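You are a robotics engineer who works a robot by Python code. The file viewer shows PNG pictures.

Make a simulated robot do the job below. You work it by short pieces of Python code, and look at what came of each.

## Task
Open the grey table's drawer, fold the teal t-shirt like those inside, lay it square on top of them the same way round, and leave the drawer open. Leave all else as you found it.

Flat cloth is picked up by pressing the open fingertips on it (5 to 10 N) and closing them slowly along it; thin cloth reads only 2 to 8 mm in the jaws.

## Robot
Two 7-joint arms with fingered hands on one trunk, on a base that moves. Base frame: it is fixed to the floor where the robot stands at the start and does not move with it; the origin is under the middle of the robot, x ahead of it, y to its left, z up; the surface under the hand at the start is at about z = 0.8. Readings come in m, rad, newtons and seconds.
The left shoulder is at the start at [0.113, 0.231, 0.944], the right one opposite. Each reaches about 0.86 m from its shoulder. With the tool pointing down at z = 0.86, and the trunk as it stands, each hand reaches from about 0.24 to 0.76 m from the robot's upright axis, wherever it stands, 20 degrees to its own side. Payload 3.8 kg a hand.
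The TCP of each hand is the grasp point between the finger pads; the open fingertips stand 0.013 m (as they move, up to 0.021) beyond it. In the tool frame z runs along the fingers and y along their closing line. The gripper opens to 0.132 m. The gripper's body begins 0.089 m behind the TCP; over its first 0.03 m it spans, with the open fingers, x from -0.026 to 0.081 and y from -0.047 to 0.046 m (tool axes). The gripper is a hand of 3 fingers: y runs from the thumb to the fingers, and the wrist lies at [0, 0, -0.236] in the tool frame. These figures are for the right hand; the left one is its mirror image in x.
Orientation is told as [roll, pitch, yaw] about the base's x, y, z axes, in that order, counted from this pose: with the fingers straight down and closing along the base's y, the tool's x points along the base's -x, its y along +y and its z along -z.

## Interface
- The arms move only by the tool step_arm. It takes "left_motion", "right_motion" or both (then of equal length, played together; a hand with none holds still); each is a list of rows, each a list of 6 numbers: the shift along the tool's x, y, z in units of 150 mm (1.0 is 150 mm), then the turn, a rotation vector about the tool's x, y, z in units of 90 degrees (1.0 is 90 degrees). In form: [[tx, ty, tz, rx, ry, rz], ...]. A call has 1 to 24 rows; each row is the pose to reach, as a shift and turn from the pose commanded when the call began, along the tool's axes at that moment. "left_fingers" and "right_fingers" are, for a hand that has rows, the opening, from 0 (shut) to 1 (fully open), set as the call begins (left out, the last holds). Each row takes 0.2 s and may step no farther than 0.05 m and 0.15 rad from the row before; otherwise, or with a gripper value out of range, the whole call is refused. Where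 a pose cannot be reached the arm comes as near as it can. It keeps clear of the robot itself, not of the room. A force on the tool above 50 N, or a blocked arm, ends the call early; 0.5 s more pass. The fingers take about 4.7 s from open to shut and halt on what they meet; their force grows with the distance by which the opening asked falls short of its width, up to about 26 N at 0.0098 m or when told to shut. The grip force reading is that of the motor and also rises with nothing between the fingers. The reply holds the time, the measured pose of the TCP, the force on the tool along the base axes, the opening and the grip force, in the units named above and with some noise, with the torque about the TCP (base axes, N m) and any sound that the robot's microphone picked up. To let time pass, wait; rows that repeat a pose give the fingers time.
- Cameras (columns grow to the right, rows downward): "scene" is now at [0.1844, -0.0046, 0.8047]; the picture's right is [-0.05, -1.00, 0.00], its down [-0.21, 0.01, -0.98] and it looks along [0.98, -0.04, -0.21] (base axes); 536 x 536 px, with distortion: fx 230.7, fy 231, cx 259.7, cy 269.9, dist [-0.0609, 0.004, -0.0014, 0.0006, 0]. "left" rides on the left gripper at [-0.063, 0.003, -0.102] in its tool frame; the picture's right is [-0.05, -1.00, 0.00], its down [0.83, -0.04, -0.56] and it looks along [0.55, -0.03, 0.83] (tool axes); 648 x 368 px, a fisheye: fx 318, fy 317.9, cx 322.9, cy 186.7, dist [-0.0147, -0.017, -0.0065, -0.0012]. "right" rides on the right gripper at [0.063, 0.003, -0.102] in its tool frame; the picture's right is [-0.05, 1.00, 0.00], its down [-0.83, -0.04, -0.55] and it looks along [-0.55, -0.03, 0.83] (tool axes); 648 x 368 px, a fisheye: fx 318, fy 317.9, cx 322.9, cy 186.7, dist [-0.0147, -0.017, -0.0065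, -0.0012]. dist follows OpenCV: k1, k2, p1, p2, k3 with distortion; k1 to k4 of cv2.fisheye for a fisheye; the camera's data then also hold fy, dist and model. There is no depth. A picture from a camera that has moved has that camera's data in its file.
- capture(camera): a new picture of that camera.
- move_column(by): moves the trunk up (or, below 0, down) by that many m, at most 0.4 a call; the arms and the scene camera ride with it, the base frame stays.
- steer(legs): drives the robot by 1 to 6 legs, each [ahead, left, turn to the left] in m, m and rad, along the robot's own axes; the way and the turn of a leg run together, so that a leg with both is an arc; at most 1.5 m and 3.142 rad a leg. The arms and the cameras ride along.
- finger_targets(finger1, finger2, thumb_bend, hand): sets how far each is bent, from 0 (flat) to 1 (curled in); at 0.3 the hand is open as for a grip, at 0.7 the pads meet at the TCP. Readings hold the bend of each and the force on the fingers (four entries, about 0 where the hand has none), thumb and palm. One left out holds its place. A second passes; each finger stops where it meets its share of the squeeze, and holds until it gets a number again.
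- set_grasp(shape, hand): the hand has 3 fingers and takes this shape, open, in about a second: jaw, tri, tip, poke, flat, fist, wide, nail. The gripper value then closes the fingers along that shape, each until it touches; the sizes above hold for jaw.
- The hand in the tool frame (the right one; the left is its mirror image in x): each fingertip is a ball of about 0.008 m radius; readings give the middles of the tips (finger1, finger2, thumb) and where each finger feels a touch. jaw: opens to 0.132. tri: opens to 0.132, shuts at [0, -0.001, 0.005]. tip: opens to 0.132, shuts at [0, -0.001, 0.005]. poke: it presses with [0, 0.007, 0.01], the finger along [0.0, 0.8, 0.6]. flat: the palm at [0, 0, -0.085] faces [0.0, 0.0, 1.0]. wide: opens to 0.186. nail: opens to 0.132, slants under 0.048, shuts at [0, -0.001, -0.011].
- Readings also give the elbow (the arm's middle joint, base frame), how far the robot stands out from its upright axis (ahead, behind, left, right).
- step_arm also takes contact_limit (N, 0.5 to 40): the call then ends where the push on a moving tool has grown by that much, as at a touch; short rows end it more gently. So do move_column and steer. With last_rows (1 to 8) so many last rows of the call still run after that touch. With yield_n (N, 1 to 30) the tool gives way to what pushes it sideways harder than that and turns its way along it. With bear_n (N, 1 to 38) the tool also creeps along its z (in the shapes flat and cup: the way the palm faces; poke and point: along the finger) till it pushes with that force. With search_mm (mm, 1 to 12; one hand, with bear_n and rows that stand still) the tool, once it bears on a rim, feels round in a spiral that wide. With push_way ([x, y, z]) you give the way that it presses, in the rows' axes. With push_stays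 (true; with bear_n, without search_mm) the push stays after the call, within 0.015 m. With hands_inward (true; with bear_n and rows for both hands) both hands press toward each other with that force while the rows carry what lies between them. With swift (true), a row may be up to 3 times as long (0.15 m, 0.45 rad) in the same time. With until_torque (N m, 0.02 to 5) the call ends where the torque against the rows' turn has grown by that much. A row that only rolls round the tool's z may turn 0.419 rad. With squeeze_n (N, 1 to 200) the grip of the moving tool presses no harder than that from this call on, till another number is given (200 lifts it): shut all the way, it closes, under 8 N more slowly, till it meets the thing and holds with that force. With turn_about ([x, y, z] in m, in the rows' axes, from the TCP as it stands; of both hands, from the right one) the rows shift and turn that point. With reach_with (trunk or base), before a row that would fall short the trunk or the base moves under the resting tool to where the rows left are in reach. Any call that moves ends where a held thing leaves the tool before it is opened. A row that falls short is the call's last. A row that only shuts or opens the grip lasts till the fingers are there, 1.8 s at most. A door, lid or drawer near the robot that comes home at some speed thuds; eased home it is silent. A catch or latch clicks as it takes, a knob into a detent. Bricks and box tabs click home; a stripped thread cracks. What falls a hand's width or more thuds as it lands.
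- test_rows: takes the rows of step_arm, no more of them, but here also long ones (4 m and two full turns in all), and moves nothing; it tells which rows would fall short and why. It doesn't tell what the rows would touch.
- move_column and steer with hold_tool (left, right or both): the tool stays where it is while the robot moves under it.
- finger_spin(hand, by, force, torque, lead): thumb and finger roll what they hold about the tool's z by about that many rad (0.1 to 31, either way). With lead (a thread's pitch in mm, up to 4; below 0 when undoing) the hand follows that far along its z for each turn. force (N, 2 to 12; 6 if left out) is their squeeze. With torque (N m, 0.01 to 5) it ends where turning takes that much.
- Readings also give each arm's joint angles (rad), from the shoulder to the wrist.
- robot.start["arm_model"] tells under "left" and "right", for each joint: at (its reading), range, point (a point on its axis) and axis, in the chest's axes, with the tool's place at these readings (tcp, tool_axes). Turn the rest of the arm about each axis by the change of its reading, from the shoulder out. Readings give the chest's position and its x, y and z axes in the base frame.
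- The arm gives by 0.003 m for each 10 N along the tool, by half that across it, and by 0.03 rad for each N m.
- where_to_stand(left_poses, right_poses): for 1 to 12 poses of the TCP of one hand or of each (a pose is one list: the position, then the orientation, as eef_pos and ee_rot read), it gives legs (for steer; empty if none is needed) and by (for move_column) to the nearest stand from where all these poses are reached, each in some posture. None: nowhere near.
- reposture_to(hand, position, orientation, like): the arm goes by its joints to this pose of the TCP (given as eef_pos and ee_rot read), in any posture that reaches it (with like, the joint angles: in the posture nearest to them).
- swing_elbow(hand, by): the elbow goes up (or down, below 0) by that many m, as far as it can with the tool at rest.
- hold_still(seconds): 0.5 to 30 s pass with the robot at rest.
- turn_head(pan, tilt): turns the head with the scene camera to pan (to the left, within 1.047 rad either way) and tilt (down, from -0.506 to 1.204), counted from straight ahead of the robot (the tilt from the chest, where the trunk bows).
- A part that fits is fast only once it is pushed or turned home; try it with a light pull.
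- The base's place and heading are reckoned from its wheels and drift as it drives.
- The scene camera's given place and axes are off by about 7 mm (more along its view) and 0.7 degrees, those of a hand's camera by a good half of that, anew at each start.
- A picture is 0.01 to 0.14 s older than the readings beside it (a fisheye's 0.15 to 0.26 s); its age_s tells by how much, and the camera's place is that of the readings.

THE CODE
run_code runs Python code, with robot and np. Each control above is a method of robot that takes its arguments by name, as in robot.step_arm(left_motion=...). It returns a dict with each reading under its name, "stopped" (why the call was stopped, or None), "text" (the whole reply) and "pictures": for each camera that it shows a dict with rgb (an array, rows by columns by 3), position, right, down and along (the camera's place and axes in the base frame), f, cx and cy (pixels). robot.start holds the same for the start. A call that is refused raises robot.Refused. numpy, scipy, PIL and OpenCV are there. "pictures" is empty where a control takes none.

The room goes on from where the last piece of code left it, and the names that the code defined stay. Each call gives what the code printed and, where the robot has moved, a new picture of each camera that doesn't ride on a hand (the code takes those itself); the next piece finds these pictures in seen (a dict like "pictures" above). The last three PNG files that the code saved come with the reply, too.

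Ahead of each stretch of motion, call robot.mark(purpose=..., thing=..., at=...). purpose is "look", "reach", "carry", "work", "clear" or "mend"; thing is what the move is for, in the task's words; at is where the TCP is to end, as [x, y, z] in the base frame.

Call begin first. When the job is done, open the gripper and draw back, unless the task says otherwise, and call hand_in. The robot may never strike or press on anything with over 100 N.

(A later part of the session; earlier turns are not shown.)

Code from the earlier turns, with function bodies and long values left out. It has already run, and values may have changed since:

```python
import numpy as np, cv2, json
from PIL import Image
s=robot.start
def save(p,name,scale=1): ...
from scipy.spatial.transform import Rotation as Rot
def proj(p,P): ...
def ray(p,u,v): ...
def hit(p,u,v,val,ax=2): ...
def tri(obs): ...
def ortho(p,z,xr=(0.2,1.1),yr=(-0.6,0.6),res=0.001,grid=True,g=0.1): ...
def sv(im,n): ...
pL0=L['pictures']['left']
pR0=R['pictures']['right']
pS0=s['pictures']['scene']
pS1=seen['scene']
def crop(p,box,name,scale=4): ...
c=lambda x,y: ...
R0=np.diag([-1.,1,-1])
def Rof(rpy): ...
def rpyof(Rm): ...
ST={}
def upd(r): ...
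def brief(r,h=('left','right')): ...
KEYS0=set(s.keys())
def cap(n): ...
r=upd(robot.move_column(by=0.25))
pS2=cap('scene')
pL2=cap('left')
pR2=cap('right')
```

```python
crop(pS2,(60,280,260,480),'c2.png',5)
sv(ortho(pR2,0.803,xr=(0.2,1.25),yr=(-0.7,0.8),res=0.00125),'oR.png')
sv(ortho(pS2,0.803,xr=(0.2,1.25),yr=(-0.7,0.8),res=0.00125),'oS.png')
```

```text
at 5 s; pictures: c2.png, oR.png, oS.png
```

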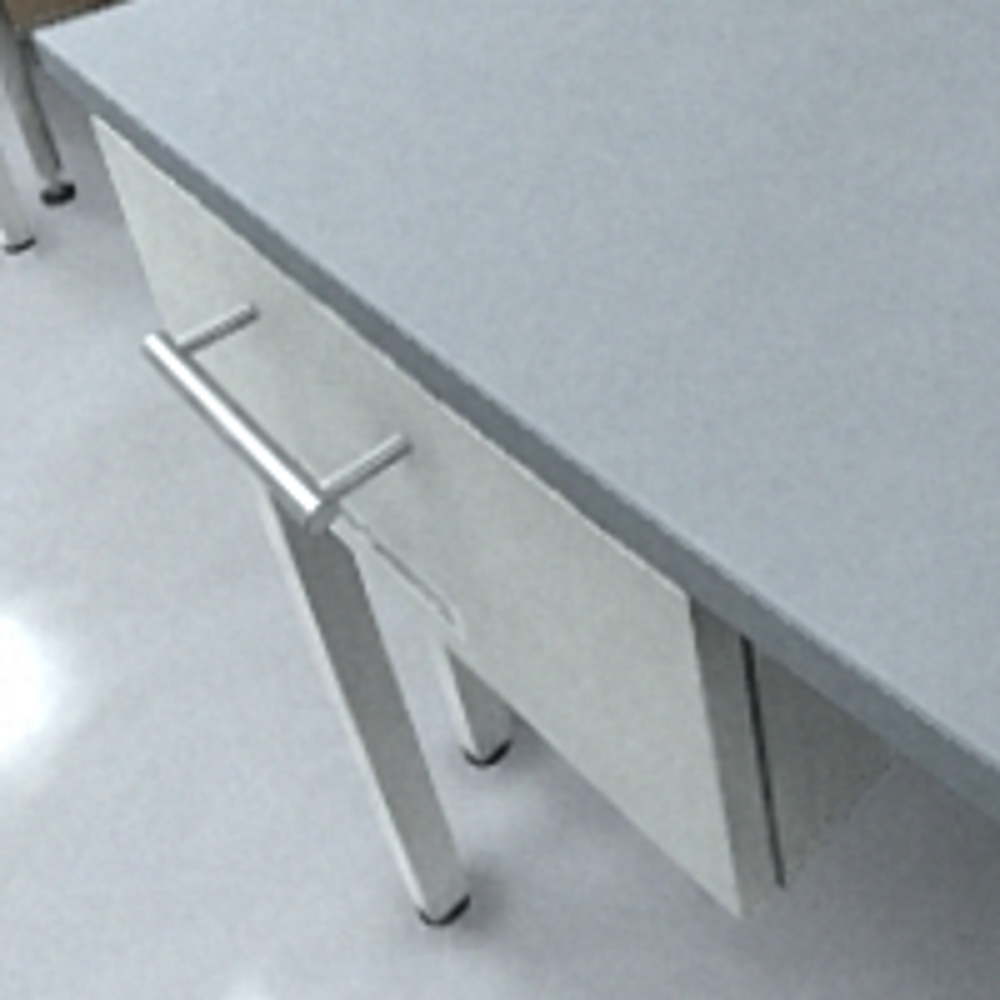

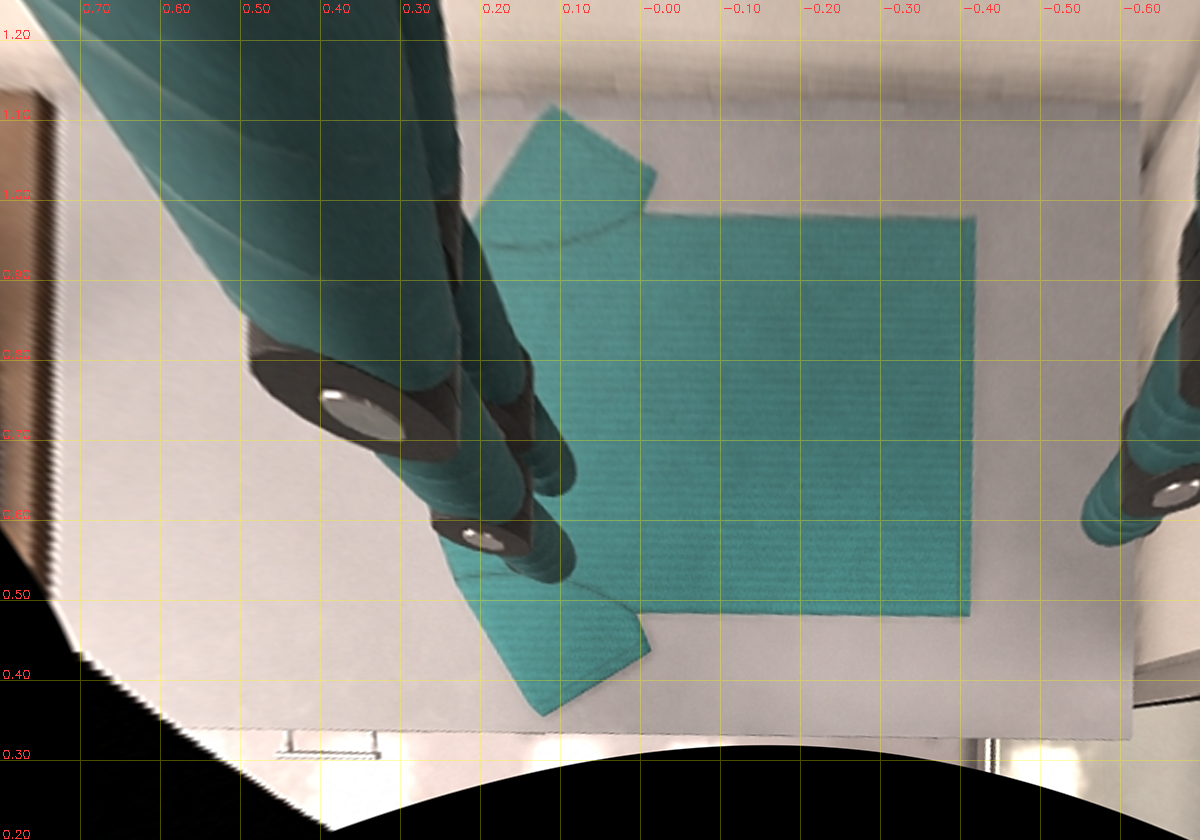

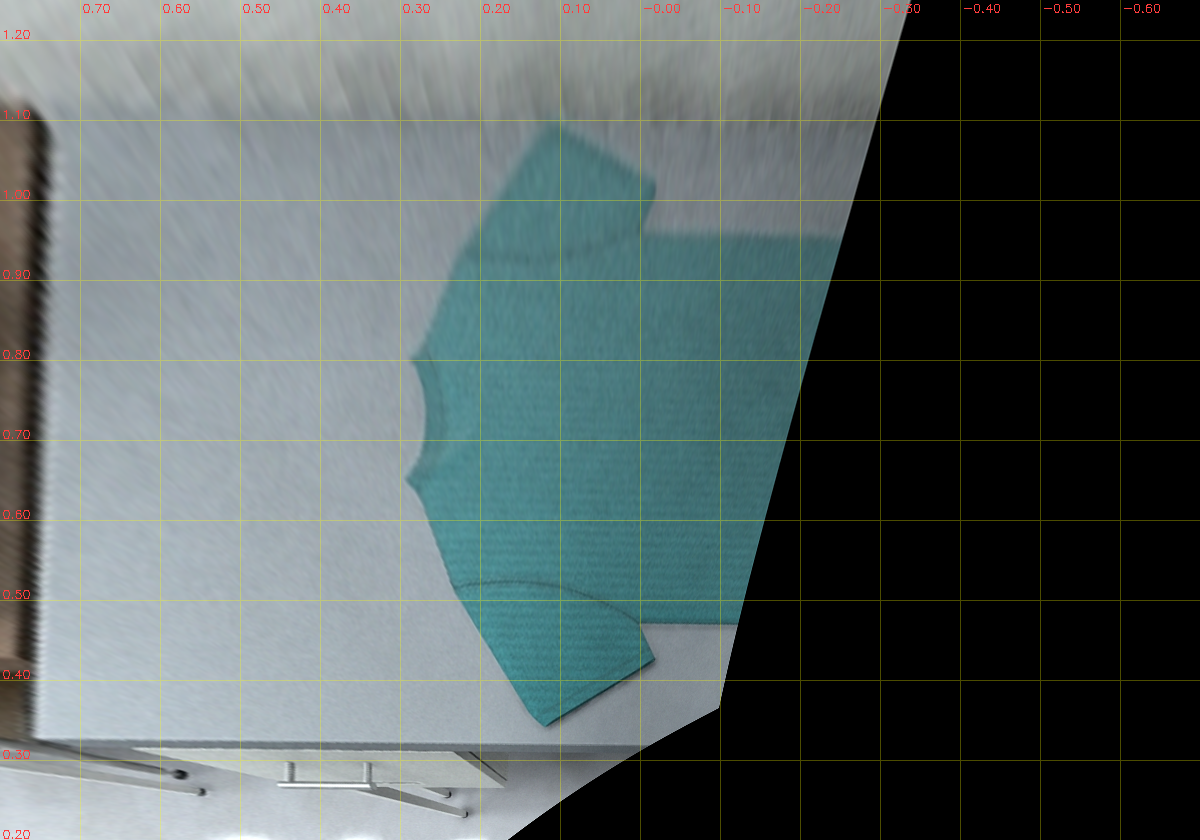

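```python
c1=lambda x,y:(x/4-0.375,70+y/4-0.375)
c2=lambda x,y:(60+x/5-0.4,280+y/5-0.4)
h=lambda x,y:(x/2-0.25,y/2-0.25)
for n,a,b,cc in [('barR',(388,579),(316,519),(1175,62)),('barL',(238,546),(150,343),(1232,89)),('postR',(484,566),(405,441),None),('postL',(352,544),(253,312),None),('TR',(760,453),(688,598),None),('TL',(221,446),(91,116),None),('BR',(816,1022),(742,917),None),('tabL',(178,393),(33,36),None)]:
    o=[(pS1,*c1(*a)),(pS2,*c2(*b))]
    X,e=tri(o); print(n,np.round(X,4),e)
    if cc:
        X,e=tri(o+[(pR2,*h(*cc))]); print('  +R',np.round(X,4),e)
print(tri([(pL2,*h(391,267)),(pR2,*h(1175,62))]))
# sleeve tip & hem corner with hand cams
print('hem',tri([(pL2,*h(1134,198)),(pR2,*h(443,211)),(pL0,*h(1275,309))]))
print('sleeve',tri([(pL2,*h(646,254)),(pR2,*h(1036,68)),(pL0,*h(644,422)),(pR0,*h(1227,152))]))
print('sleeve2',tri([(pL2,*h(801,181)),(pR2,*h(901,143)),(pL0,*h(893,312))]))
```

```text
barR [0.2875 0.4012 0.7389] [array([-2.8, -0. ]), array([ 2. , -0.6])]
  +R [0.2951 0.4078 0.7335] [array([2.2, 2.8]), array([ 5. , -3.1]), array([ 1.5, -3.2])]
barL [0.2869 0.5417 0.7413] [array([-0.3, -0. ]), array([ 0.2, -0.1])]
  +R [0.295  0.5511 0.736 ] [array([4.3, 2.2]), array([ 3.2, -2. ]), array([ 1.1, -3.3])]
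postR [0.3251 0.4114 0.7371] [array([-1.6, -0. ]), array([ 1.2, -0.3])]
postL [0.3248 0.531  0.7378] [array([-1.2, -0. ]), array([ 1. , -0.2])]
TR [0.3235 0.2497 0.7771] [array([-1.9, -0.1]), array([ 1.3, -0.2])]
TL [0.3269 0.6861 0.779 ] [array([-0.9, -0.1]), array([ 0.7, -0.1])]
BR [0.3233 0.253  0.6072] [array([-1.7,  0.1]), array([ 1.2, -0.2])]
tabL [0.3268 0.74   0.807 ] [array([-1.2, -0.1]), array([ 1. , -0.2])]
(array([0.30440703, 0.40518123, 0.73151611]), [array([ 0.2, -0.5]), array([ 0.3, -0.2])])
hem (array([ 0.48174901, -0.41095587,  0.80661293]), [array([-0.5,  0.5]), array([-0.5,  1.3]), array([-0.2,  0.1])])
sleeve (array([0.35330305, 0.12193908, 0.80486982]), [array([-0.2,  1.1]), array([-0.2, -0.6]), array([-0.5, -0.5]), array([-0.4,  1.8])])
sleeve2 (array([ 0.43694135, -0.01300989,  0.80677461]), [array([-0.1,  0.2]), array([ 0.2, -0.1]), array([ 0.4, -0.5])])
at 5 s; pictures: none, as the robot has not moved
```

```python
AM=s['arm_model']
def fk_chest(h,q):
    m=AM[h]; pts=[np.array(p) for p in m['point']]; axs=[np.array(a)/np.linalg.norm(a) for a in m['axis']]
    Rm=np.eye(3); t=np.zeros(3); P=[]
    for i in range(7):
        P.append(Rm@pts[i]+t)
        Ri=Rot.from_rotvec(axs[i]*(q[i]-m['at'][i])).as_matrix()
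        t=t+Rm@(pts[i]-Ri@pts[i]); Rm=Rm@Ri
    return Rm@np.array(m['tcp'])+t, Rm@np.array(m['tool_axes']).T, np.array(P)
def fk(h,q,cp=None,cR=None):
    cp=np.array(ST['chest position']) if cp is None else cp; cR=np.array(ST['chest axes']).T if cR is None else cR
    p,Rm,P=fk_chest(h,q); return cp+cR@p,cR@Rm,cp+P@cR.T
for hh in('left','right'):
    p,Rm,P=fk(hh,ST[hh+'_joint angles']); print(p,rpyof(Rm),P[3],P[1])
def pose(hh): return np.array(ST[hh+'_eef_pos']),Rof(ST[hh+'_ee_rot'])
def torow(p0,Ra,p,Rb): return list(Ra.T@(np.asarray(p)-p0)/0.15)+list(Rot.from_matrix(Ra.T@Rb).as_rotvec()/(np.pi/2))
def Rzy(z,y):
    z=np.array(z,float); z/=np.linalg.norm(z); y=np.array(y,float); y-=z*(y@z); y/=np.linalg.norm(y); return np.stack([np.cross(y,z),y,z],1)
p0,Ra=pose('left')
for al in(20,35):
    a=np.radians(al); Rg=Rzy([np.cos(a),0,-np.sin(a)],[0,0,1])
    print(al,rpyof(Rg))
    rows=[torow(p0,Ra,p,Rg) for p in([0.25,0.47,0.95],[0.2,0.473,0.77],[0.3,0.473,0.735],[0.1,0.473,0.735],[-0.1,0.473,0.735])]
    print(robot.test_rows(left_motion=rows)['text'])
    print(robot.where_to_stand(left_poses=[[x,0.473,0.735]+list(rpyof(Rg)) for x in(0.3,0.1,-0.1)])['text'])
```

```text
[0.52420258 0.12890539 1.24727257] [ 0.00448598  0.00475401 -0.00616586] [0.31288885 0.29262525 1.35260684] [0.03330543 0.23388695 1.2002412 ]
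[ 0.37964538 -0.23037165  1.21507363] [ 0.00487434 -0.00885449 -0.00722347] [ 0.24050471 -0.45684747  1.31031624] [ 0.03478729 -0.23492973  1.19516989]
20 [ 1.22173048e+00  2.22044605e-16 -1.57079633e+00]
left hand would fall short: row 1, 2, 3, 4, 5 (row 1: joint 4 at its end (1 is at the shoulder); short by 0.272 m and 0.977 rad; another posture of the arm reaches the last pose; with reach_with the robot looks for a place from which the rows are in reach)
left fingertips at the last pose, as now bent (base frame): [[-0.072, 0.46, 0.805], [-0.072, 0.484, 0.805], [-0.124, 0.472, 0.665]]
legs: [[-0.075, 0.0, 0.0]]
by: -0.1
35 [ 9.59931089e-01  2.22044605e-16 -1.57079633e+00]
left hand would fall short: row 1, 2, 3, 4, 5 (row 1: joint 4 at its end (1 is at the shoulder); short by 0.24 m and 0.82 rad; another posture of the arm reaches the last pose; with reach_with the robot looks for a place from which the rows are in reach)
left fingertips at the last pose, as now bent (base frame): [[-0.055, 0.46, 0.795], [-0.055, 0.484, 0.795], [-0.141, 0.472, 0.673]]
legs: []
by: -0.1
at 5 s; pictures: scene
```

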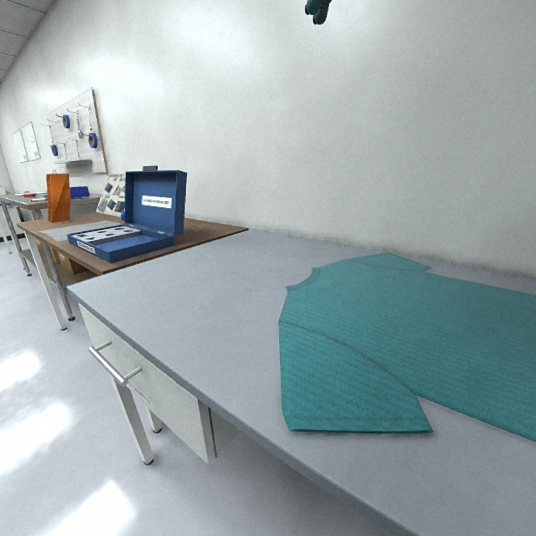

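```python
from scipy.optimize import least_squares
COL=[(0.0,0.0692,0.9297,np.arctan2(0.5994,0.8005)),(0.25,-0.0075,1.1768,np.arctan2(0.1646,0.9864))]
def chest(col,base=(0,0,0)):
    C=np.array(sorted(COL)); 
    f=lambda i: np.interp(col,C[:,0],C[:,i]) if col>=C[0,0] else C[0,i]+(col-C[0,0])*(C[1,i]-C[0,i])/(C[1,0]-C[0,0])
    Rz=Rot.from_euler('z',base[2]).as_matrix()
    return np.array([base[0],base[1],0])+Rz@np.array([f(1),0,f(2)]),Rz@Rot.from_euler('y',f(3)).as_matrix()
def ik(hh,p,Rg,q0,cp,cR,w=0.01,mg=0.03):
    rg=np.array(AM[hh]['range']); lo=rg[:,0]+mg; hi=rg[:,1]-mg; q0=np.clip(q0,lo+1e-4,hi-1e-4); mid=(lo+hi)/2
    def f(q):
        a,Rm,_=fk(hh,q,cp,cR)
        return np.r_[(a-p)*10,Rot.from_matrix(Rm@Rg.T).as_rotvec()*2,w*(q-q0),0.3*w*((q-mid)/(hi-lo)*2)**3]
    o=least_squares(f,q0,bounds=(lo,hi),max_nfev=60); e=f(o.x)
    return o.x,np.linalg.norm(e[:3])/10,np.linalg.norm(e[3:6])/2
def slerp(Ra,Rb,t): return Ra@Rot.from_rotvec(t*Rot.from_matrix(Ra.T@Rb).as_rotvec()).as_matrix()
def follow(hh,wps,q0,cp,cR,n=5,pr=True):
    p,Rm,_=fk(hh,q0,cp,cR); q=np.array(q0); out=[]
    for pw,Rw in wps:
        pw=np.array(pw,float); mx=(0,0)
        for t in np.linspace(0,1,n+1)[1:]:
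            q,e1,e2=ik(hh,p+(pw-p)*t,slerp(Rm,Rw,t),q,cp,cR); mx=(max(mx[0],e1),max(mx[1],e2))
        p,Rm=pw,Rw; out.append((q,e1,e2))
        if pr: print(np.round(pw,3),'q',np.round(q,2),'err %.3f %.3f max %.3f %.3f'%(e1,e2,*mx),'elbow',np.round(fk(hh,q,cp,cR)[2][3],2))
    return out
for base,col,al in [((0,0,0),0.15,35),((-0.35,0.15,0),0.2,30),((-0.42,0.2,0),0.15,25),((-0.33,0.15,0),0.25,30)]:
    print(base,col,al); a=np.radians(al); Rg=Rzy([np.cos(a),0,-np.sin(a)],[0,0,1])
    cp,cR=chest(col,base)
    follow('left',[([0.2,0.473,0.79],Rg),([0.3,0.473,0.735],Rg),([0.1,0.473,0.735],Rg),([-0.1,0.473,0.735],Rg)],ST['left_joint angles'],cp,cR,n=8)
```

```text
(0, 0, 0) 0.15 35
[0.2   0.473 0.79 ] q [-1.12  0.74  0.51  2.41 -2.35  0.08 -2.97] err 0.008 0.045 max 0.048 0.255 elbow [-0.24  0.43  1.08]
[0.3   0.473 0.735] q [-0.71  0.84  0.38  2.25 -2.49  0.3  -2.83] err 0.000 0.000 max 0.002 0.012 elbow [-0.17  0.48  0.98]
[0.1   0.473 0.735] q [-1.12  0.66  0.23  2.08 -2.83 -0.41 -2.74] err 0.027 0.094 max 0.027 0.094 elbow [-0.25  0.4   1.07]
[-0.1    0.473  0.735] q [-1.12  1.03 -0.48  1.42 -2.44 -1.42 -2.97] err 0.025 0.178 max 0.040 0.221 elbow [-0.19  0.47  1.1 ]
(-0.35, 0.15, 0) 0.2 30
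[0.2   0.473 0.79 ] q [ 0.24  0.42  0.08  1.98 -2.83  0.91 -2.97] err 0.003 0.042 max 0.003 0.043 elbow [-0.29  0.52  0.83]
[0.3   0.473 0.735] q [ 0.5   0.44 -0.03  1.48 -2.83  0.66 -2.97] err 0.002 0.040 max 0.003 0.045 elbow [-0.2   0.51  0.84]
[0.1   0.473 0.735] q [-0.09  0.41  0.04  2.1  -2.83  0.7  -2.97] err 0.004 0.063 max 0.004 0.063 elbow [-0.4   0.52  0.84]
[-0.1    0.473  0.735] q [-0.75  0.45  0.02  2.36 -2.83  0.29 -2.97] err 0.007 0.078 max 0.007 0.078 elbow [-0.58  0.51  0.96]
(-0.42, 0.2, 0) 0.15 25
[0.2   0.473 0.79 ] q [ 0.51  0.41  0.07  1.93 -2.83  0.95 -2.97] err 0.007 0.110 max 0.007 0.110 elbow [-0.28  0.55  0.78]
[0.3   0.473 0.735] q [ 0.75  0.43 -0.04  1.4  -2.83  0.65 -2.97] err 0.005 0.097 max 0.007 0.110 elbow [-0.2   0.54  0.81]
[0.1   0.473 0.735] q [ 0.18  0.38  0.05  2.11 -2.83  0.79 -2.97] err 0.009 0.132 max 0.009 0.132 elbow [-0.4   0.56  0.77]
[-0.1    0.473  0.735] q [-0.51  0.38  0.02  2.48 -2.83  0.48 -2.97] err 0.013 0.146 max 0.013 0.146 elbow [-0.6   0.55  0.86]
(-0.33, 0.15, 0) 0.25 30
[0.2   0.473 0.79 ] q [ 0.11  0.42 -0.    1.86 -2.83  0.74 -2.97] err 0.003 0.056 max 0.007 0.101 elbow [-0.3   0.52  0.88]
[0.3   0.473 0.735] q [ 0.41  0.41 -0.1   1.33 -2.83  0.5  -2.97] err 0.002 0.044 max 0.003 0.056 elbow [-0.2   0.51  0.89]
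[0.1   0.473 0.735] q [-0.18  0.43 -0.05  1.94 -2.83  0.52 -2.97] err 0.005 0.079 max 0.005 0.079 elbow [-0.4   0.52  0.89]
[-0.1    0.473  0.735] q [-0.77  0.48 -0.07  2.17 -2.83  0.15 -2.97] err 0.008 0.104 max 0.008 0.104 elbow [-0.57  0.52  1.  ]
at 5 s; pictures: none, as the robot has not moved
```

```python
p0,Ra=pose('left')
for base in [(0,0),(-0.33,0.15),(-0.3,0.25),(-0.25,0.1)]:
  for al in(30,45):
    for up in(1,-1):
        a=np.radians(al); Rg=Rzy([np.cos(a),0,-np.sin(a)],[0,0,up])
        b=np.array([base[0],base[1],0])
        pre=np.array([0.2,0.473,0.80])-b
        rows=[torow(p0,Ra,(p0+pre)/2,slerp(Ra,Rg,0.5))]+[torow(p0,Ra,np.array(p)-b,Rg) for p in([0.2,0.473,0.80],[0.3,0.473,0.735],[0.1,0.473,0.735],[-0.1,0.473,0.735])]
        print(base,al,up,robot.test_rows(left_motion=rows)['text'].split('\n')[0])
```

```text
(0, 0) 30 1 left hand would fall short: row 1, 2, 3, 4, 5 (row 1: joint 4 at its end (1 is at the shoulder); short by 0.035 m and 0.105 rad; another posture of the arm reaches the last pose; with reach_with the robot looks for a place from which the rows are in reach)
(0, 0) 30 -1 left hand would fall short: row 1, 2, 3, 4, 5 (row 1: joint 4 at its end (1 is at the shoulder); short by 0.006 m and 0.017 rad; another posture of the arm reaches the last pose; with reach_with the robot looks for a place from which the rows are in reach)
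(0, 0) 45 1 left hand would fall short: row 1, 2, 3, 4, 5 (row 1: joint 4 at its end (1 is at the shoulder); short by 0.006 m and 0.017 rad; another posture of the arm reaches the last pose; with reach_with the robot looks for a place from which the rows are in reach)
(0, 0) 45 -1 left hand would fall short: row 2, 3, 4, 5 (row 2: joint 3, 4 at its end (1 is at the shoulder); short by 0.279 m and 0.733 rad; another posture of the arm reaches the last pose; with reach_with the robot looks for a place from which the rows are in reach)
(-0.33, 0.15) 30 1 left hand would fall short: row 2, 3, 4, 5 (row 2: joint 5 at its end (1 is at the shoulder); short by 0.09 m and 0.332 rad; another posture of the arm reaches the last pose; with reach_with the robot looks for a place from which the rows are in reach)
(-0.33, 0.15) 30 -1 every row is in reach
(-0.33, 0.15) 45 1 left hand would fall short: row 4, 5 (row 4: joint 5 at its end (1 is at the shoulder); short by 0.099 m and 0.0 rad; another posture of the arm reaches the last pose; with reach_with the robot looks for a place from which the rows are in reach)
(-0.33, 0.15) 45 -1 left hand would fall short: row 4, 5 (row 4: joint 5 at its end (1 is at the shoulder); short by 0.099 m and 0.0 rad; another posture of the arm reaches the last pose; with reach_with the robot looks for a place from which the rows are in reach)
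(-0.3, 0.25) 30 1 left hand would fall short: row 2, 3, 4, 5 (row 2: joint 5 at its end (1 is at the shoulder); short by 0.071 m and 0.279 rad; another posture of the arm reaches the last pose; with reach_with the robot looks for a place from which the rows are in reach)
(-0.3, 0.25) 30 -1 left hand would fall short: row 2, 3, 4, 5 (row 2: joint 5 at its end (1 is at the shoulder); short by 0.083 m and 0.332 rad; another posture of the arm reaches the last pose; with reach_with the robot looks for a place from which the rows are in reach)
(-0.3, 0.25) 45 1 left hand would fall short: row 2, 3, 4, 5 (row 2: joint 5 at its end (1 is at the shoulder); short by 0.016 m and 0.052 rad; another posture of the arm reaches the last pose; with reach_with the robot looks for a place from which the rows are in reach)
(-0.3, 0.25) 45 -1 left hand would fall short: row 2, 3, 4, 5 (row 2: joint 5 at its end (1 is at the shoulder); short by 0.011 m and 0.035 rad; another posture of the arm reaches the last pose; with reach_with the robot looks for a place from which the rows are in reach)
(-0.25, 0.1) 30 1 left hand would fall short: row 2, 3, 4, 5 (row 2: joint 5 at its end (1 is at the shoulder); short by 0.109 m and 0.384 rad; another posture of the arm reaches the last pose; with reach_with the robot looks for a place from which the rows are in reach)
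(-0.25, 0.1) 30 -1 every row is in reach
(-0.25, 0.1) 45 1 every row is in reach
(-0.25, 0.1) 45 -1 every row is in reach
at 5 s; pictures: scene
```

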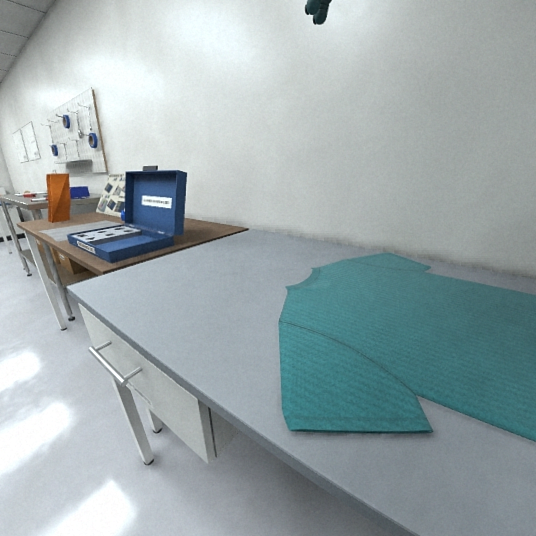

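```python
robot.mark(purpose='reach',thing="the grey table's drawer",at=[0.224,0.21,1.247])
r=upd(robot.steer(legs=[[-0.30,0.08,0.0]])); brief(r)
pS3=cap('scene'); save(pS3,'s.png',2)
p0,Ra=pose('left')
for al in(30,35):
  for up in(1,-1):
    a=np.radians(al); Rg=Rzy([np.cos(a),0,-np.sin(a)],[0,0,up])
    pre=np.array([0.2,0.473,0.80])
    rows=[torow(p0,Ra,(p0+pre)/2,slerp(Ra,Rg,0.5))]+[torow(p0,Ra,np.array(p),Rg) for p in([0.2,0.473,0.80],[0.3,0.473,0.735],[0.1,0.473,0.735],[-0.1,0.473,0.735],[-0.17,0.473,0.76])]
    print(al,up,robot.test_rows(left_motion=rows)['text'].split('\n')[0])
```

```text
t 7.7 stopped None {}
left pos [0.2232, 0.2087, 1.2496] rot [0.004, 0.0, -0.005] F [0.2, -0.3, -0.2] w 0.132 gf 0.0 elbow [0.0111, 0.3731, 1.354] q [2.14, 0.747, -1.243, 0.956, -1.274, 2.004, -0.812]
right pos [0.0782, -0.1495, 1.2164] rot [0.005, -0.012, -0.005] F [0.3, -0.1, 0.3] w 0.132 gf 0.0 elbow [-0.0611, -0.3772, 1.311] q [1.871, 1.286, -0.922, 1.822, 2.061, -2.007, -0.442]
base [-0.3026, 0.0797, -0.001] chest [-0.3092, 0.0801, 1.1769] [0.9865, 0.001, -0.1637] trunk [-0.473, 0.008] out [0.61, 0.28, 0.36, 0.53] head [0.599, 0.401]
30 1 left hand would fall short: row 2, 3, 4, 5, 6 (row 2: joint 5 at its end (1 is at the shoulder); short by 0.096 m and 0.332 rad; another posture of the arm reaches the last pose; with reach_with the robot looks for a place from which the rows are in reach)
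30 -1 every row is in reach
35 1 every row is in reach
35 -1 every row is in reach
at 8 s; pictures: scene, s.png
```

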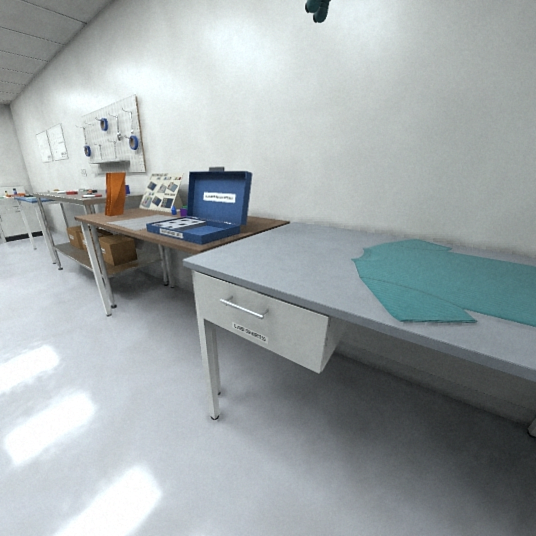

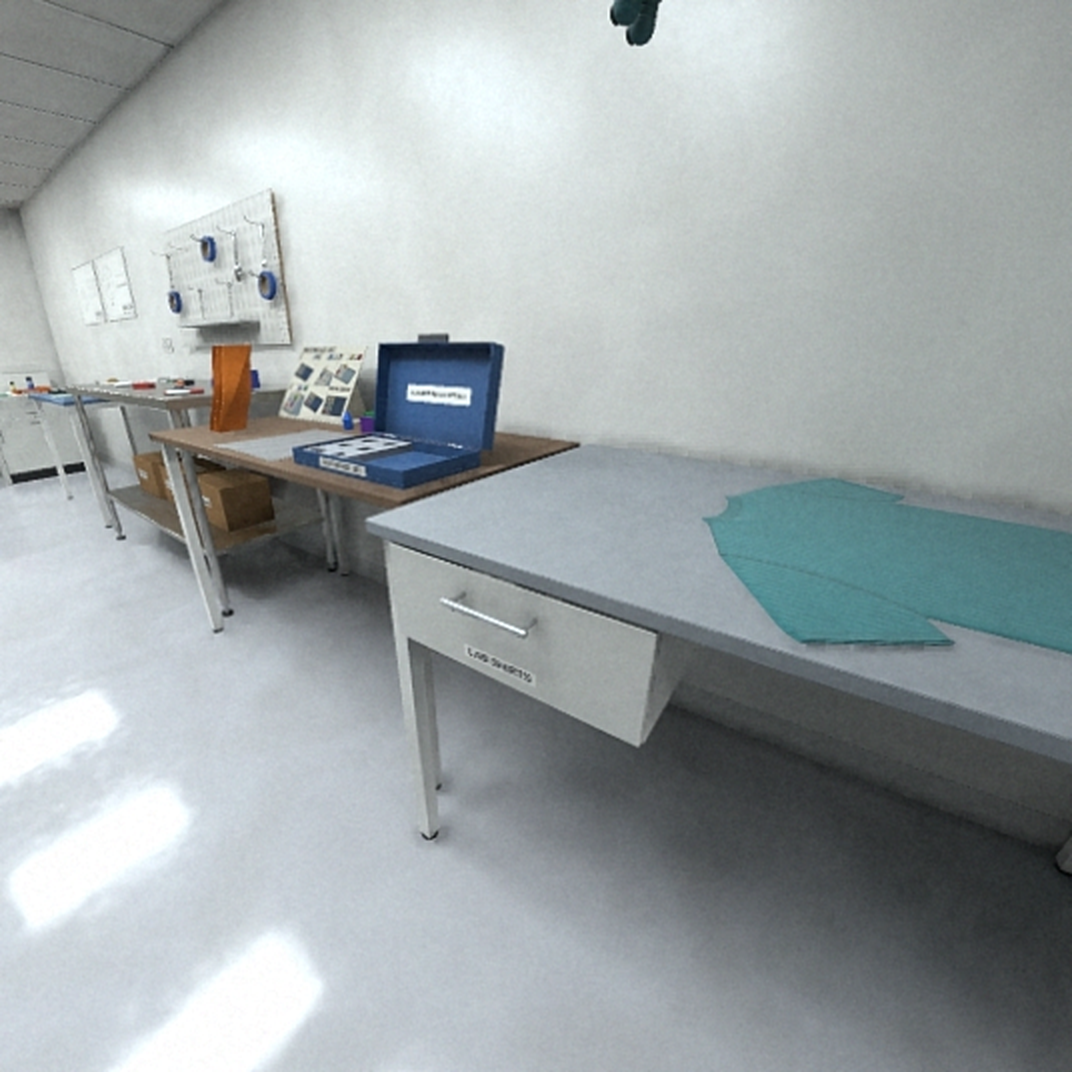

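```python
from scipy.interpolate import PchipInterpolator, CubicSpline
from scipy.spatial.transform import RotationSpline, Slerp
CMD={}
def cmd(hh): return CMD.get(hh) or pose(hh)
def curve(start,wps,tt=None):
    P=np.array([start[0]]+[np.array(w[0],float) for w in wps]); Rs=[start[1]]
    for w in wps: Rs.append(Rs[-1] if w[1] is None else w[1])
    d=[max(np.linalg.norm(P[i+1]-P[i]),Rot.from_matrix(Rs[i].T@Rs[i+1]).magnitude()/3,1e-4) for i in range(len(wps))]
    t=np.r_[0,np.cumsum(d)]/sum(d) if tt is None else np.array(tt)
    fp=PchipInterpolator(t,P); fr=Slerp(t,Rot.from_matrix(Rs))
    return lambda u:(fp(np.clip(u,0,1)),fr(np.clip(u,0,1)).as_matrix())
def ease(u,k=0.25):
    v=1/(1-k)
    return np.where(u<k,v*u*u/(2*k),np.where(u>1-k,1-v*(1-u)**2/(2*k),v*(u-k/2)))
def sample(cs,step=0.045,rstep=0.14,k=0.25,nmin=1):
    for n in range(nmin,400):
        us=ease(np.arange(n+1)/n,k) if k>0 else np.arange(n+1)/n; out={}; ok=True
        for hh,c in cs.items():
            ps=[c(u) for u in us]; out[hh]=ps[1:]
            for a,b in zip(ps,ps[1:]):
                if np.linalg.norm(a[0]-b[0])>step or Rot.from_matrix(a[1].T@b[1]).magnitude()>rstep: ok=False;break
            if not ok: break
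        if ok: return out
def play(seq,fingers={},test=False,**kw):
    n=len(next(iter(seq.values()))); 
    if test:
        idx=np.unique(np.linspace(0,n-1,min(n,24)).round().astype(int))
        t=robot.test_rows(**{hh+'_motion':[torow(*cmd(hh),*seq[hh][i]) for i in idx] for hh in seq})['text']
        print(n,'rows;',[l for l in t.split('\n') if 'fingertips' not in l]); return
    m=int(np.ceil(n/24)); b=np.linspace(0,n,m+1).round().astype(int)
    for i,j in zip(b,b[1:]):
        a={hh+'_motion':[[float(x) for x in torow(*cmd(hh),*ps)] for ps in seq[hh][i:j]] for hh in seq}
        for hh,v in fingers.items(): a[hh+'_fingers']=float(v)
        r=upd(robot.step_arm(**a,**kw))
        extra=[k for k in r if k not in KEYS0]
        for hh in seq:
            e=np.linalg.norm(pose(hh)[0]-seq[hh][j-1][0])
            if r['stopped'] or e>0.012 or 'bear_n' in kw or 'yield_n' in kw: CMD.pop(hh,None)
            else: CMD[hh]=seq[hh][j-1]
        if r['stopped']: break
    return r
def plan(left=None,right=None,tt=None,**kw):
    cs={hh:curve(cmd(hh),w,tt) for hh,w in(('left',left),('right',right)) if w}
    return sample(cs,**kw)
a=np.radians(30); Rh=Rzy([np.cos(a),0,-np.sin(a)],[0,0,-1])
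pre=np.array([0.30,0.473,0.735])-0.10*Rh[:,2]
seq=plan(left=[(pre,Rh)])
play(seq,test=True)
robot.mark(purpose='reach',thing="the grey table's drawer",at=[float(x) for x in pre])
r=play(seq,fingers={'left':0.36}); brief(r,['left']); print(r['left_fingertips'])
pL4=cap('left'); pS4=cap('scene'); save(pL4,'l.png',2); crop(pS4,(130,220,350,400),'c.png',5)
```

```text
18 rows; ['every row is in reach']
t 12.1 stopped None {"left joints allow a turn about the tool's z of": [3.491, -2.793]}
left pos [0.2123, 0.4732, 0.7854] rot [-1.049, -0.003, 1.569] F [-0.3, -0.9, -0.2] w 0.0468 gf 0.1 elbow [-0.2859, 0.5281, 0.9231] q [0.051, 0.7, -0.099, 1.815, -2.861, 0.583, 0.454]
base [-0.3027, 0.0797, -0.001] chest [-0.3099, 0.0802, 1.1769] [0.9867, 0.001, -0.1623] trunk [-0.473, 0.008] out [0.55, 0.28, 0.52, 0.53] head [0.599, 0.401]
[[-0.0126, 0.031, 0.0048], [0.0113, 0.0315, 0.0054], [-0.0001, -0.0337, 0.004]]
at 12 s; pictures: scene, l.png, c.png
```

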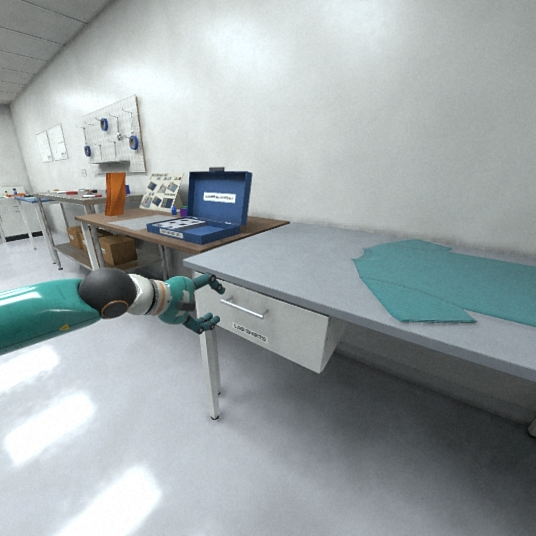

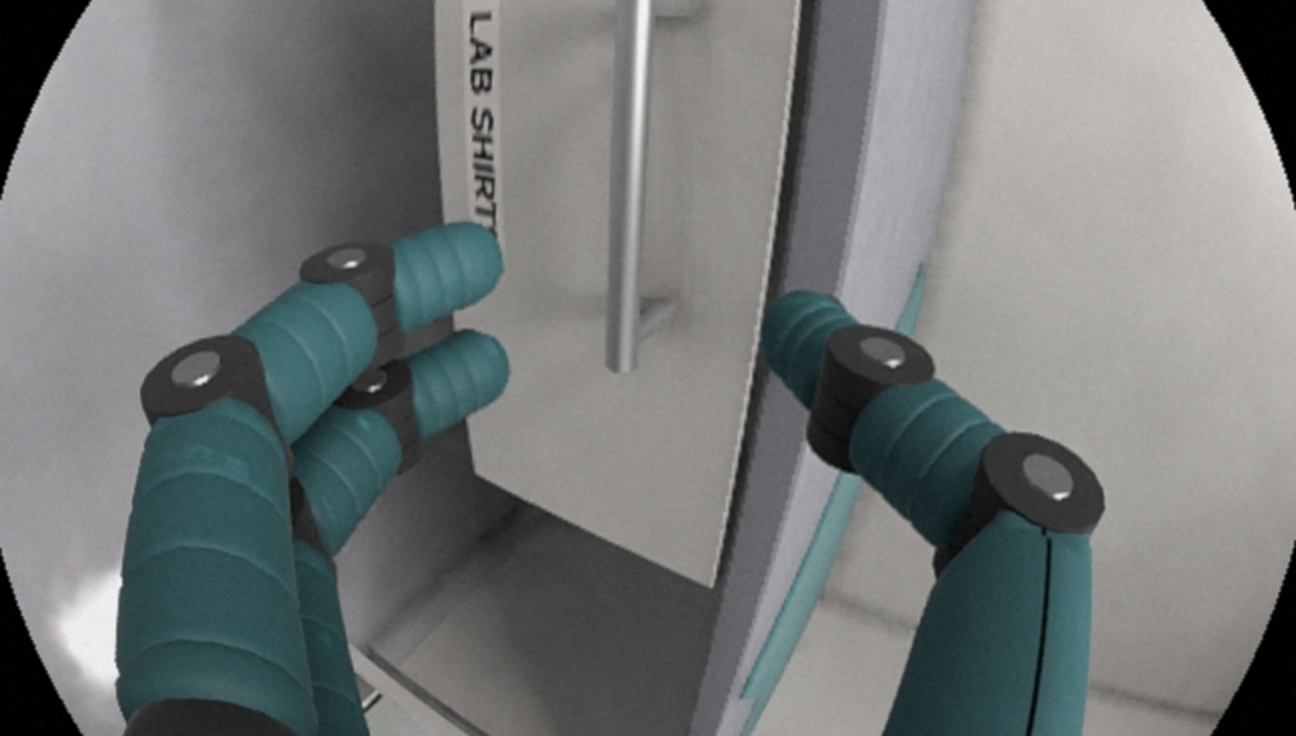

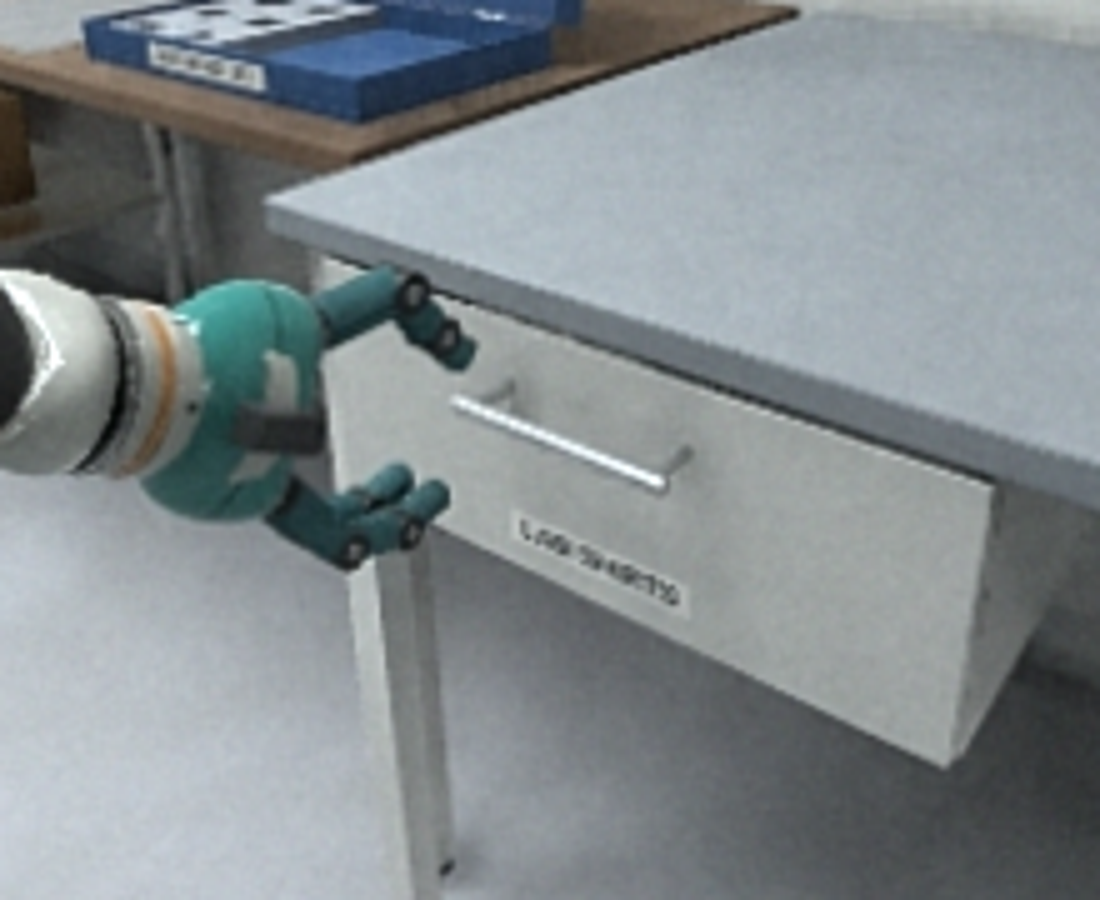

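```python
c4=lambda x,y:(130+x/5-0.4,220+y/5-0.4)
def tips(hh):
    p,Rm=pose(hh); return p+np.array(ST[hh+'_fingertips'])@Rm.T
T=tips('left'); print(T)
print('scene proj',(proj(pS4,T)-[130,220]+0.4)*5)
print('hand proj',(proj(pL4,T)+0.25)*2)
print('barR',tri([(pL4,*h(621,367)),(pS4,*c4(661,485))]))
print('postR',tri([(pL4,*h(668,310)),(pS4,*c4(686,453))]))
print('TR',tri([(pL4,*h(713,588)),(pS4,*c4(992,487))]))
print('BR',tri([(pL4,*h(476,474)),(pS4,*c4(944,768))]))
print('barR hand cams',tri([(pL4,*h(621,367)),(pL2,*h(391,267)),(pR2,*h(1175,62))]))
for x in(0.285,0.295,0.305): print(hit(pL4,*h(621,367),x,0),hit(pL4,*h(634,10),x,0),hit(pS4,*c4(455,402),x,0))
```

```text
[[0.20103247 0.48590801 0.75617075]
 [0.20126047 0.46200986 0.75536652]
 [0.23256507 0.47318193 0.8126218 ]]
scene proj [[409.87588047 481.28172058]
 [447.63003492 499.56262968]
 [468.01858002 355.92088334]]
hand proj [[482.4068716  270.34162312]
 [489.77288586 374.56160771]
 [814.3286641  345.06769493]]
barR (array([0.29296421, 0.40586615, 0.73289025]), [array([ 0.7, -0. ]), array([-0. ,  0.2])])
postR (array([0.32855788, 0.41363606, 0.73148882]), [array([-1. ,  0.2]), array([ 0. , -0.3])])
TR (array([0.331384  , 0.25368139, 0.77040985]), [array([-1.1,  0.2]), array([ 0.1, -0.6])])
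BR (array([0.32853333, 0.2552824 , 0.60152162]), [array([-1.5,  0.2]), array([ 0.3, -0.8])])
barR hand cams (array([0.30247528, 0.4039549 , 0.73008095]), [array([ 4.1, -4.7]), array([1., 0.]), array([-0.3, -1.2])])
[0.285      0.41168098 0.73700975] [0.285      0.53253593 0.73659442] [0.285      0.53721654 0.74143887]
[0.295      0.40406252 0.73104122] [0.295      0.53237766 0.73060025] [0.295      0.54737428 0.73322875]
[0.305      0.39644406 0.72507268] [0.305      0.53221938 0.72460607] [0.305      0.55753202 0.72501862]
at 12 s; pictures: none, as the robot has not moved
```

```python
g=np.array([0.294,0.473,0.732])+0.005*Rh[:,2]
robot.mark(purpose='reach',thing="the grey table's drawer",at=[float(x) for x in g])
r=play(plan(left=[(g,Rh)],step=0.02),fingers={'left':0.26},contact_limit=8); brief(r,['left'])
if not r['stopped']:
    r=play({'left':[cmd('left')]},fingers={'left':0.0}); brief(r,['left']); print(r['left_fingertips'],r['left_finger forces'])
pL5=cap('left'); save(pL5,'l.png',2)
```

```text
t 16.6 stopped None {"left joints allow a turn about the tool's z of": [3.491, -4.712]}
left pos [0.2978, 0.4728, 0.7296] rot [-1.047, -0.003, 1.567] F [-0.2, -0.8, -0.5] w 0.0348 gf 0.2 elbow [-0.2002, 0.485, 0.906] q [0.321, 0.565, -0.138, 1.356, -2.759, 0.419, 0.222]
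base [-0.3027, 0.0797, -0.001] chest [-0.3095, 0.0802, 1.1766] [0.9864, 0.001, -0.1641] trunk [-0.473, 0.008] out [0.63, 0.28, 0.48, 0.53] head [0.599, 0.401]
t 18.8 stopped None {'left_mean force': [0.53, -0.69, -0.3], 'left_touch': [[-0.0119, 0.0035, 0.002], [0.0102, 0.0038, 0.0018], [-0.0002, -0.0054, 0.0011]], 'right_mean force': [-0.03, 0.06, -0.11], "left joints allow a turn about the tool's z of": [3.491, -4.712]}
left pos [0.2985, 0.4732, 0.729] rot [-1.047, -0.003, 1.567] F [2.8, -0.5, -0.5] w 0.008 gf 25.8 elbow [-0.1989, 0.485, 0.9061] q [0.323, 0.565, -0.14, 1.353, -2.758, 0.419, 0.222]
base [-0.3027, 0.0797, -0.001] chest [-0.3089, 0.0803, 1.1768] [0.9864, 0.0009, -0.1644] trunk [-0.473, 0.008] out [0.62, 0.28, 0.48, 0.53] head [0.599, 0.401]
[[-0.0118, 0.0096, 0.0042], [0.0127, 0.0076, 0.0037], [-0.0001, -0.0118, 0.002]] [10.2, 10.3, 0.0, 0.0, 21.3, 0.0]
at 19 s; pictures: scene, l.png
```

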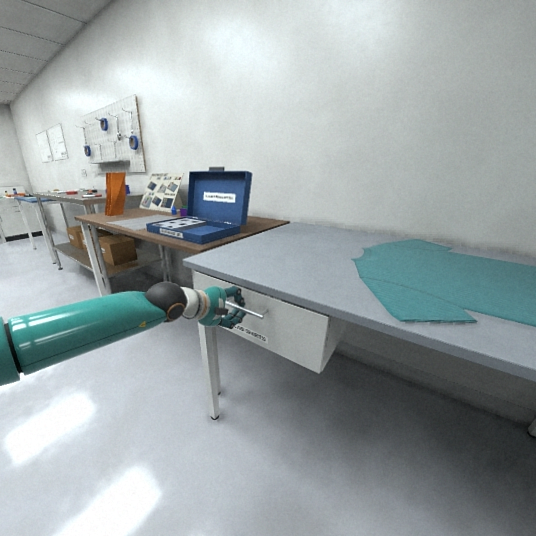

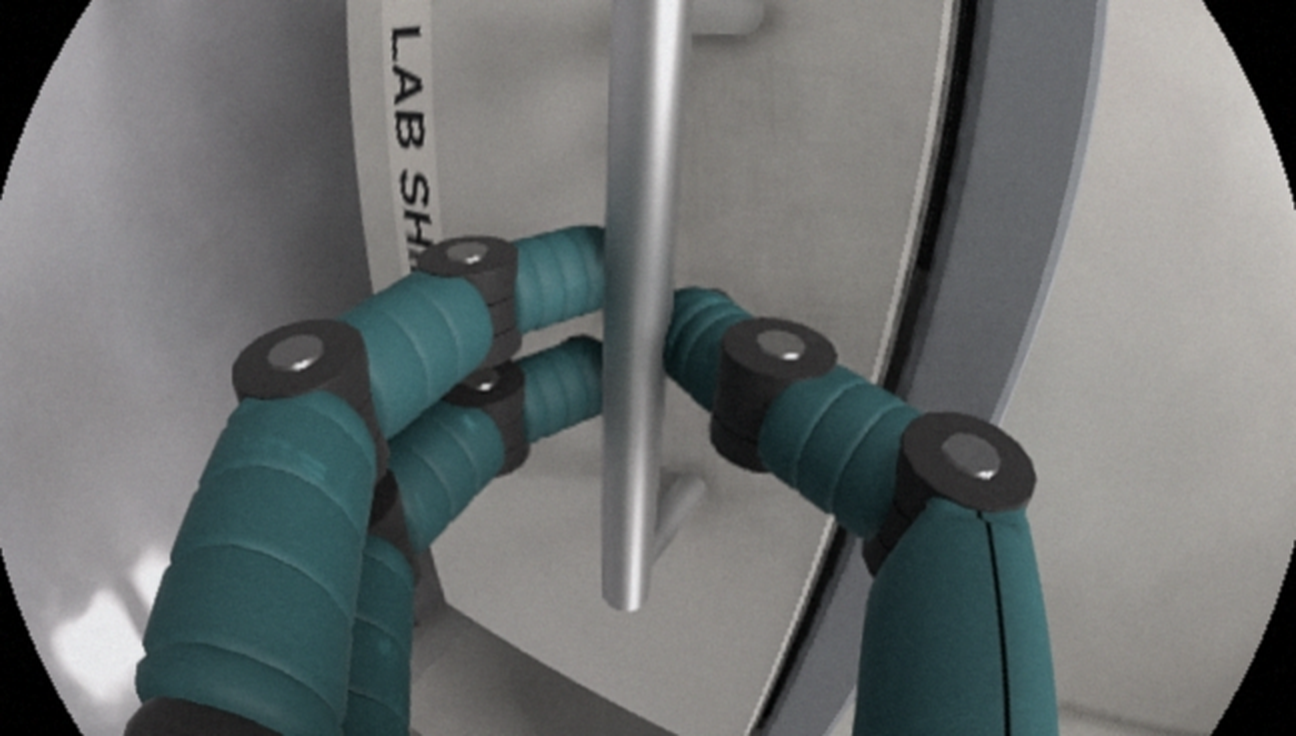

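```python
p,Rm=cmd('left'); tgt=p+np.array([-0.27,0.002,0])
robot.mark(purpose='work',thing="the grey table's drawer",at=[float(x) for x in tgt])
r=play(plan(left=[(tgt,Rm)],step=0.018),yield_n=8); brief(r,['left']); print(r['left_fingertips'],r['left_finger forces'])
pS6=cap('scene'); save(pS6,'s.png',2)
```

```text
t 23.4 stopped None {'left_touch': [[-0.0117, 0.0043, 0.0023], [0.011, 0.0039, 0.0016], [0.0001, -0.0062, 0.0007]], "left joints allow a turn about the tool's z of": [3.142, -2.269]}
left pos [0.029, 0.4757, 0.7296] rot [-1.049, -0.005, 1.571] F [3.3, -0.3, -0.6] w 0.008 gf 25.6 elbow [-0.46, 0.4728, 0.9409] q [-0.483, 0.508, 0.03, 2.007, -2.789, 0.293, 0.152]
base [-0.3028, 0.0797, -0.001] chest [-0.309, 0.0804, 1.1768] [0.9864, 0.0009, -0.1644] trunk [-0.473, 0.008] out [0.42, 0.28, 0.48, 0.53] head [0.599, 0.401]
[[-0.0122, 0.0083, 0.0056], [0.0127, 0.0076, 0.0037], [-0.0001, -0.0118, 0.002]] [10.4, 10.5, 0.0, 0.0, 22.2, 0.0]
at 23 s; pictures: scene, s.png
```

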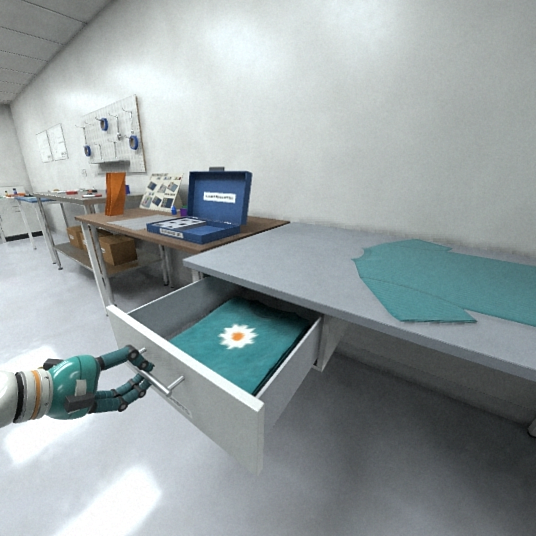

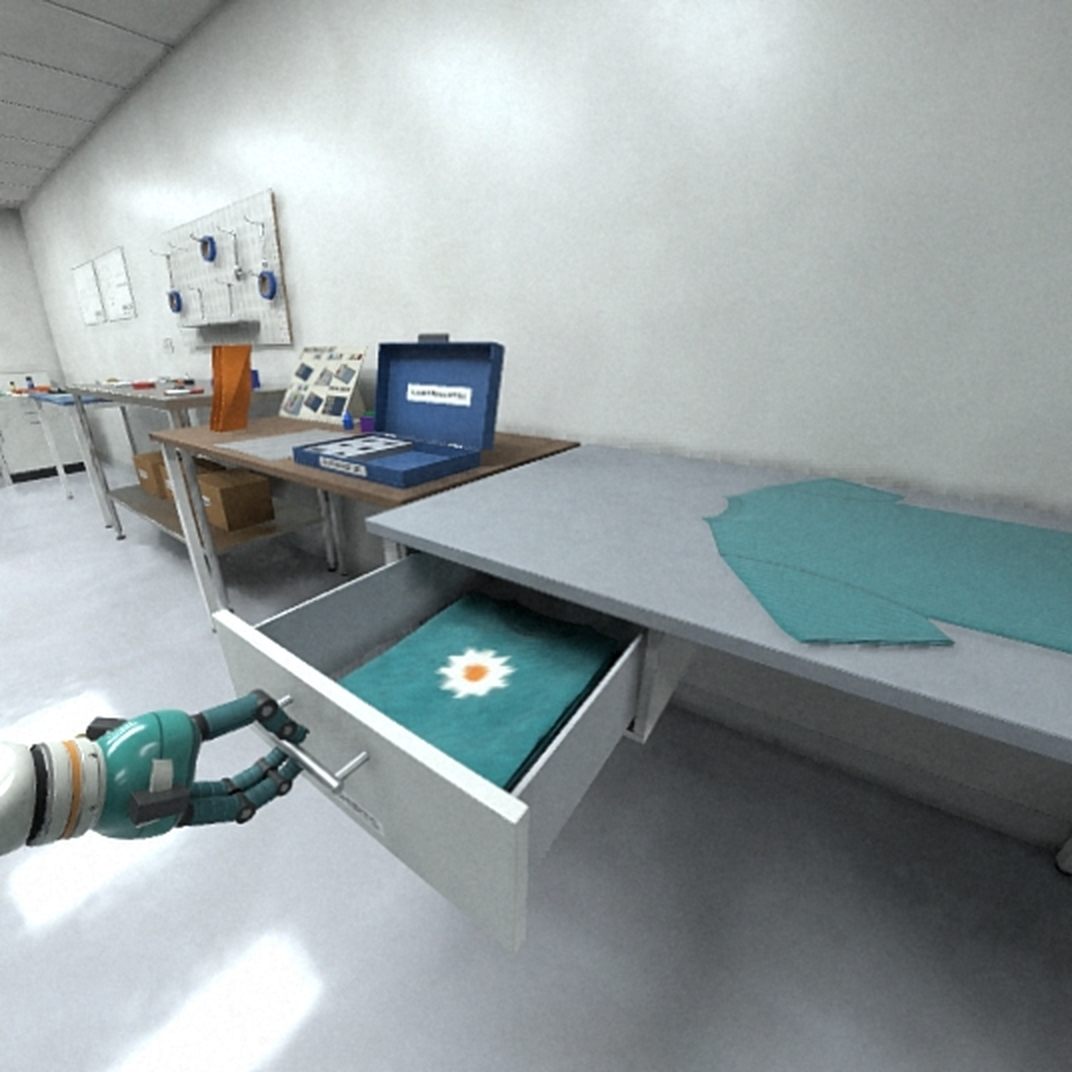

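```python
p,Rm=cmd('left'); tgt=p+np.array([-0.21,0.002,0])
seq=plan(left=[(tgt,Rm)],step=0.012,k=0.05); play(seq,test=True)
robot.mark(purpose='work',thing="the grey table's drawer",at=[float(x) for x in tgt])
r=play(seq,contact_limit=8,yield_n=8); brief(r,['left']); print(r['left_fingertips'],r['left_finger forces'])
pS7=cap('scene'); save(pS7,'s.png',2)
```

```text
19 rows; ['every row is in reach']
t 32.3 stopped None {'left_touch': [[-0.0128, 0.0037, 0.0019], [0.011, 0.0033, 0.0022], [-0.0006, -0.0067, 0.0017]], "left joints allow a turn about the tool's z of": [3.142, -3.665]}
left pos [-0.1806, 0.477, 0.7299] rot [-1.045, 0.0, 1.574] F [3.2, -0.4, -0.4] w 0.008 gf 25.8 elbow [-0.578, 0.4578, 1.0769] q [-1.026, 0.578, -0.044, 2.021, -2.712, -0.258, 0.052]
base [-0.3027, 0.0797, -0.001] chest [-0.3091, 0.0802, 1.1768] [0.9864, 0.001, -0.1642] trunk [-0.473, 0.008] out [0.42, 0.35, 0.48, 0.53] head [0.599, 0.401]
[[-0.0122, 0.0083, 0.0056], [0.0127, 0.0076, 0.0037], [-0.0001, -0.0118, 0.002]] [10.3, 10.8, 0.1, 0.0, 22.2, 0.0]
at 32 s; pictures: scene, s.png
```

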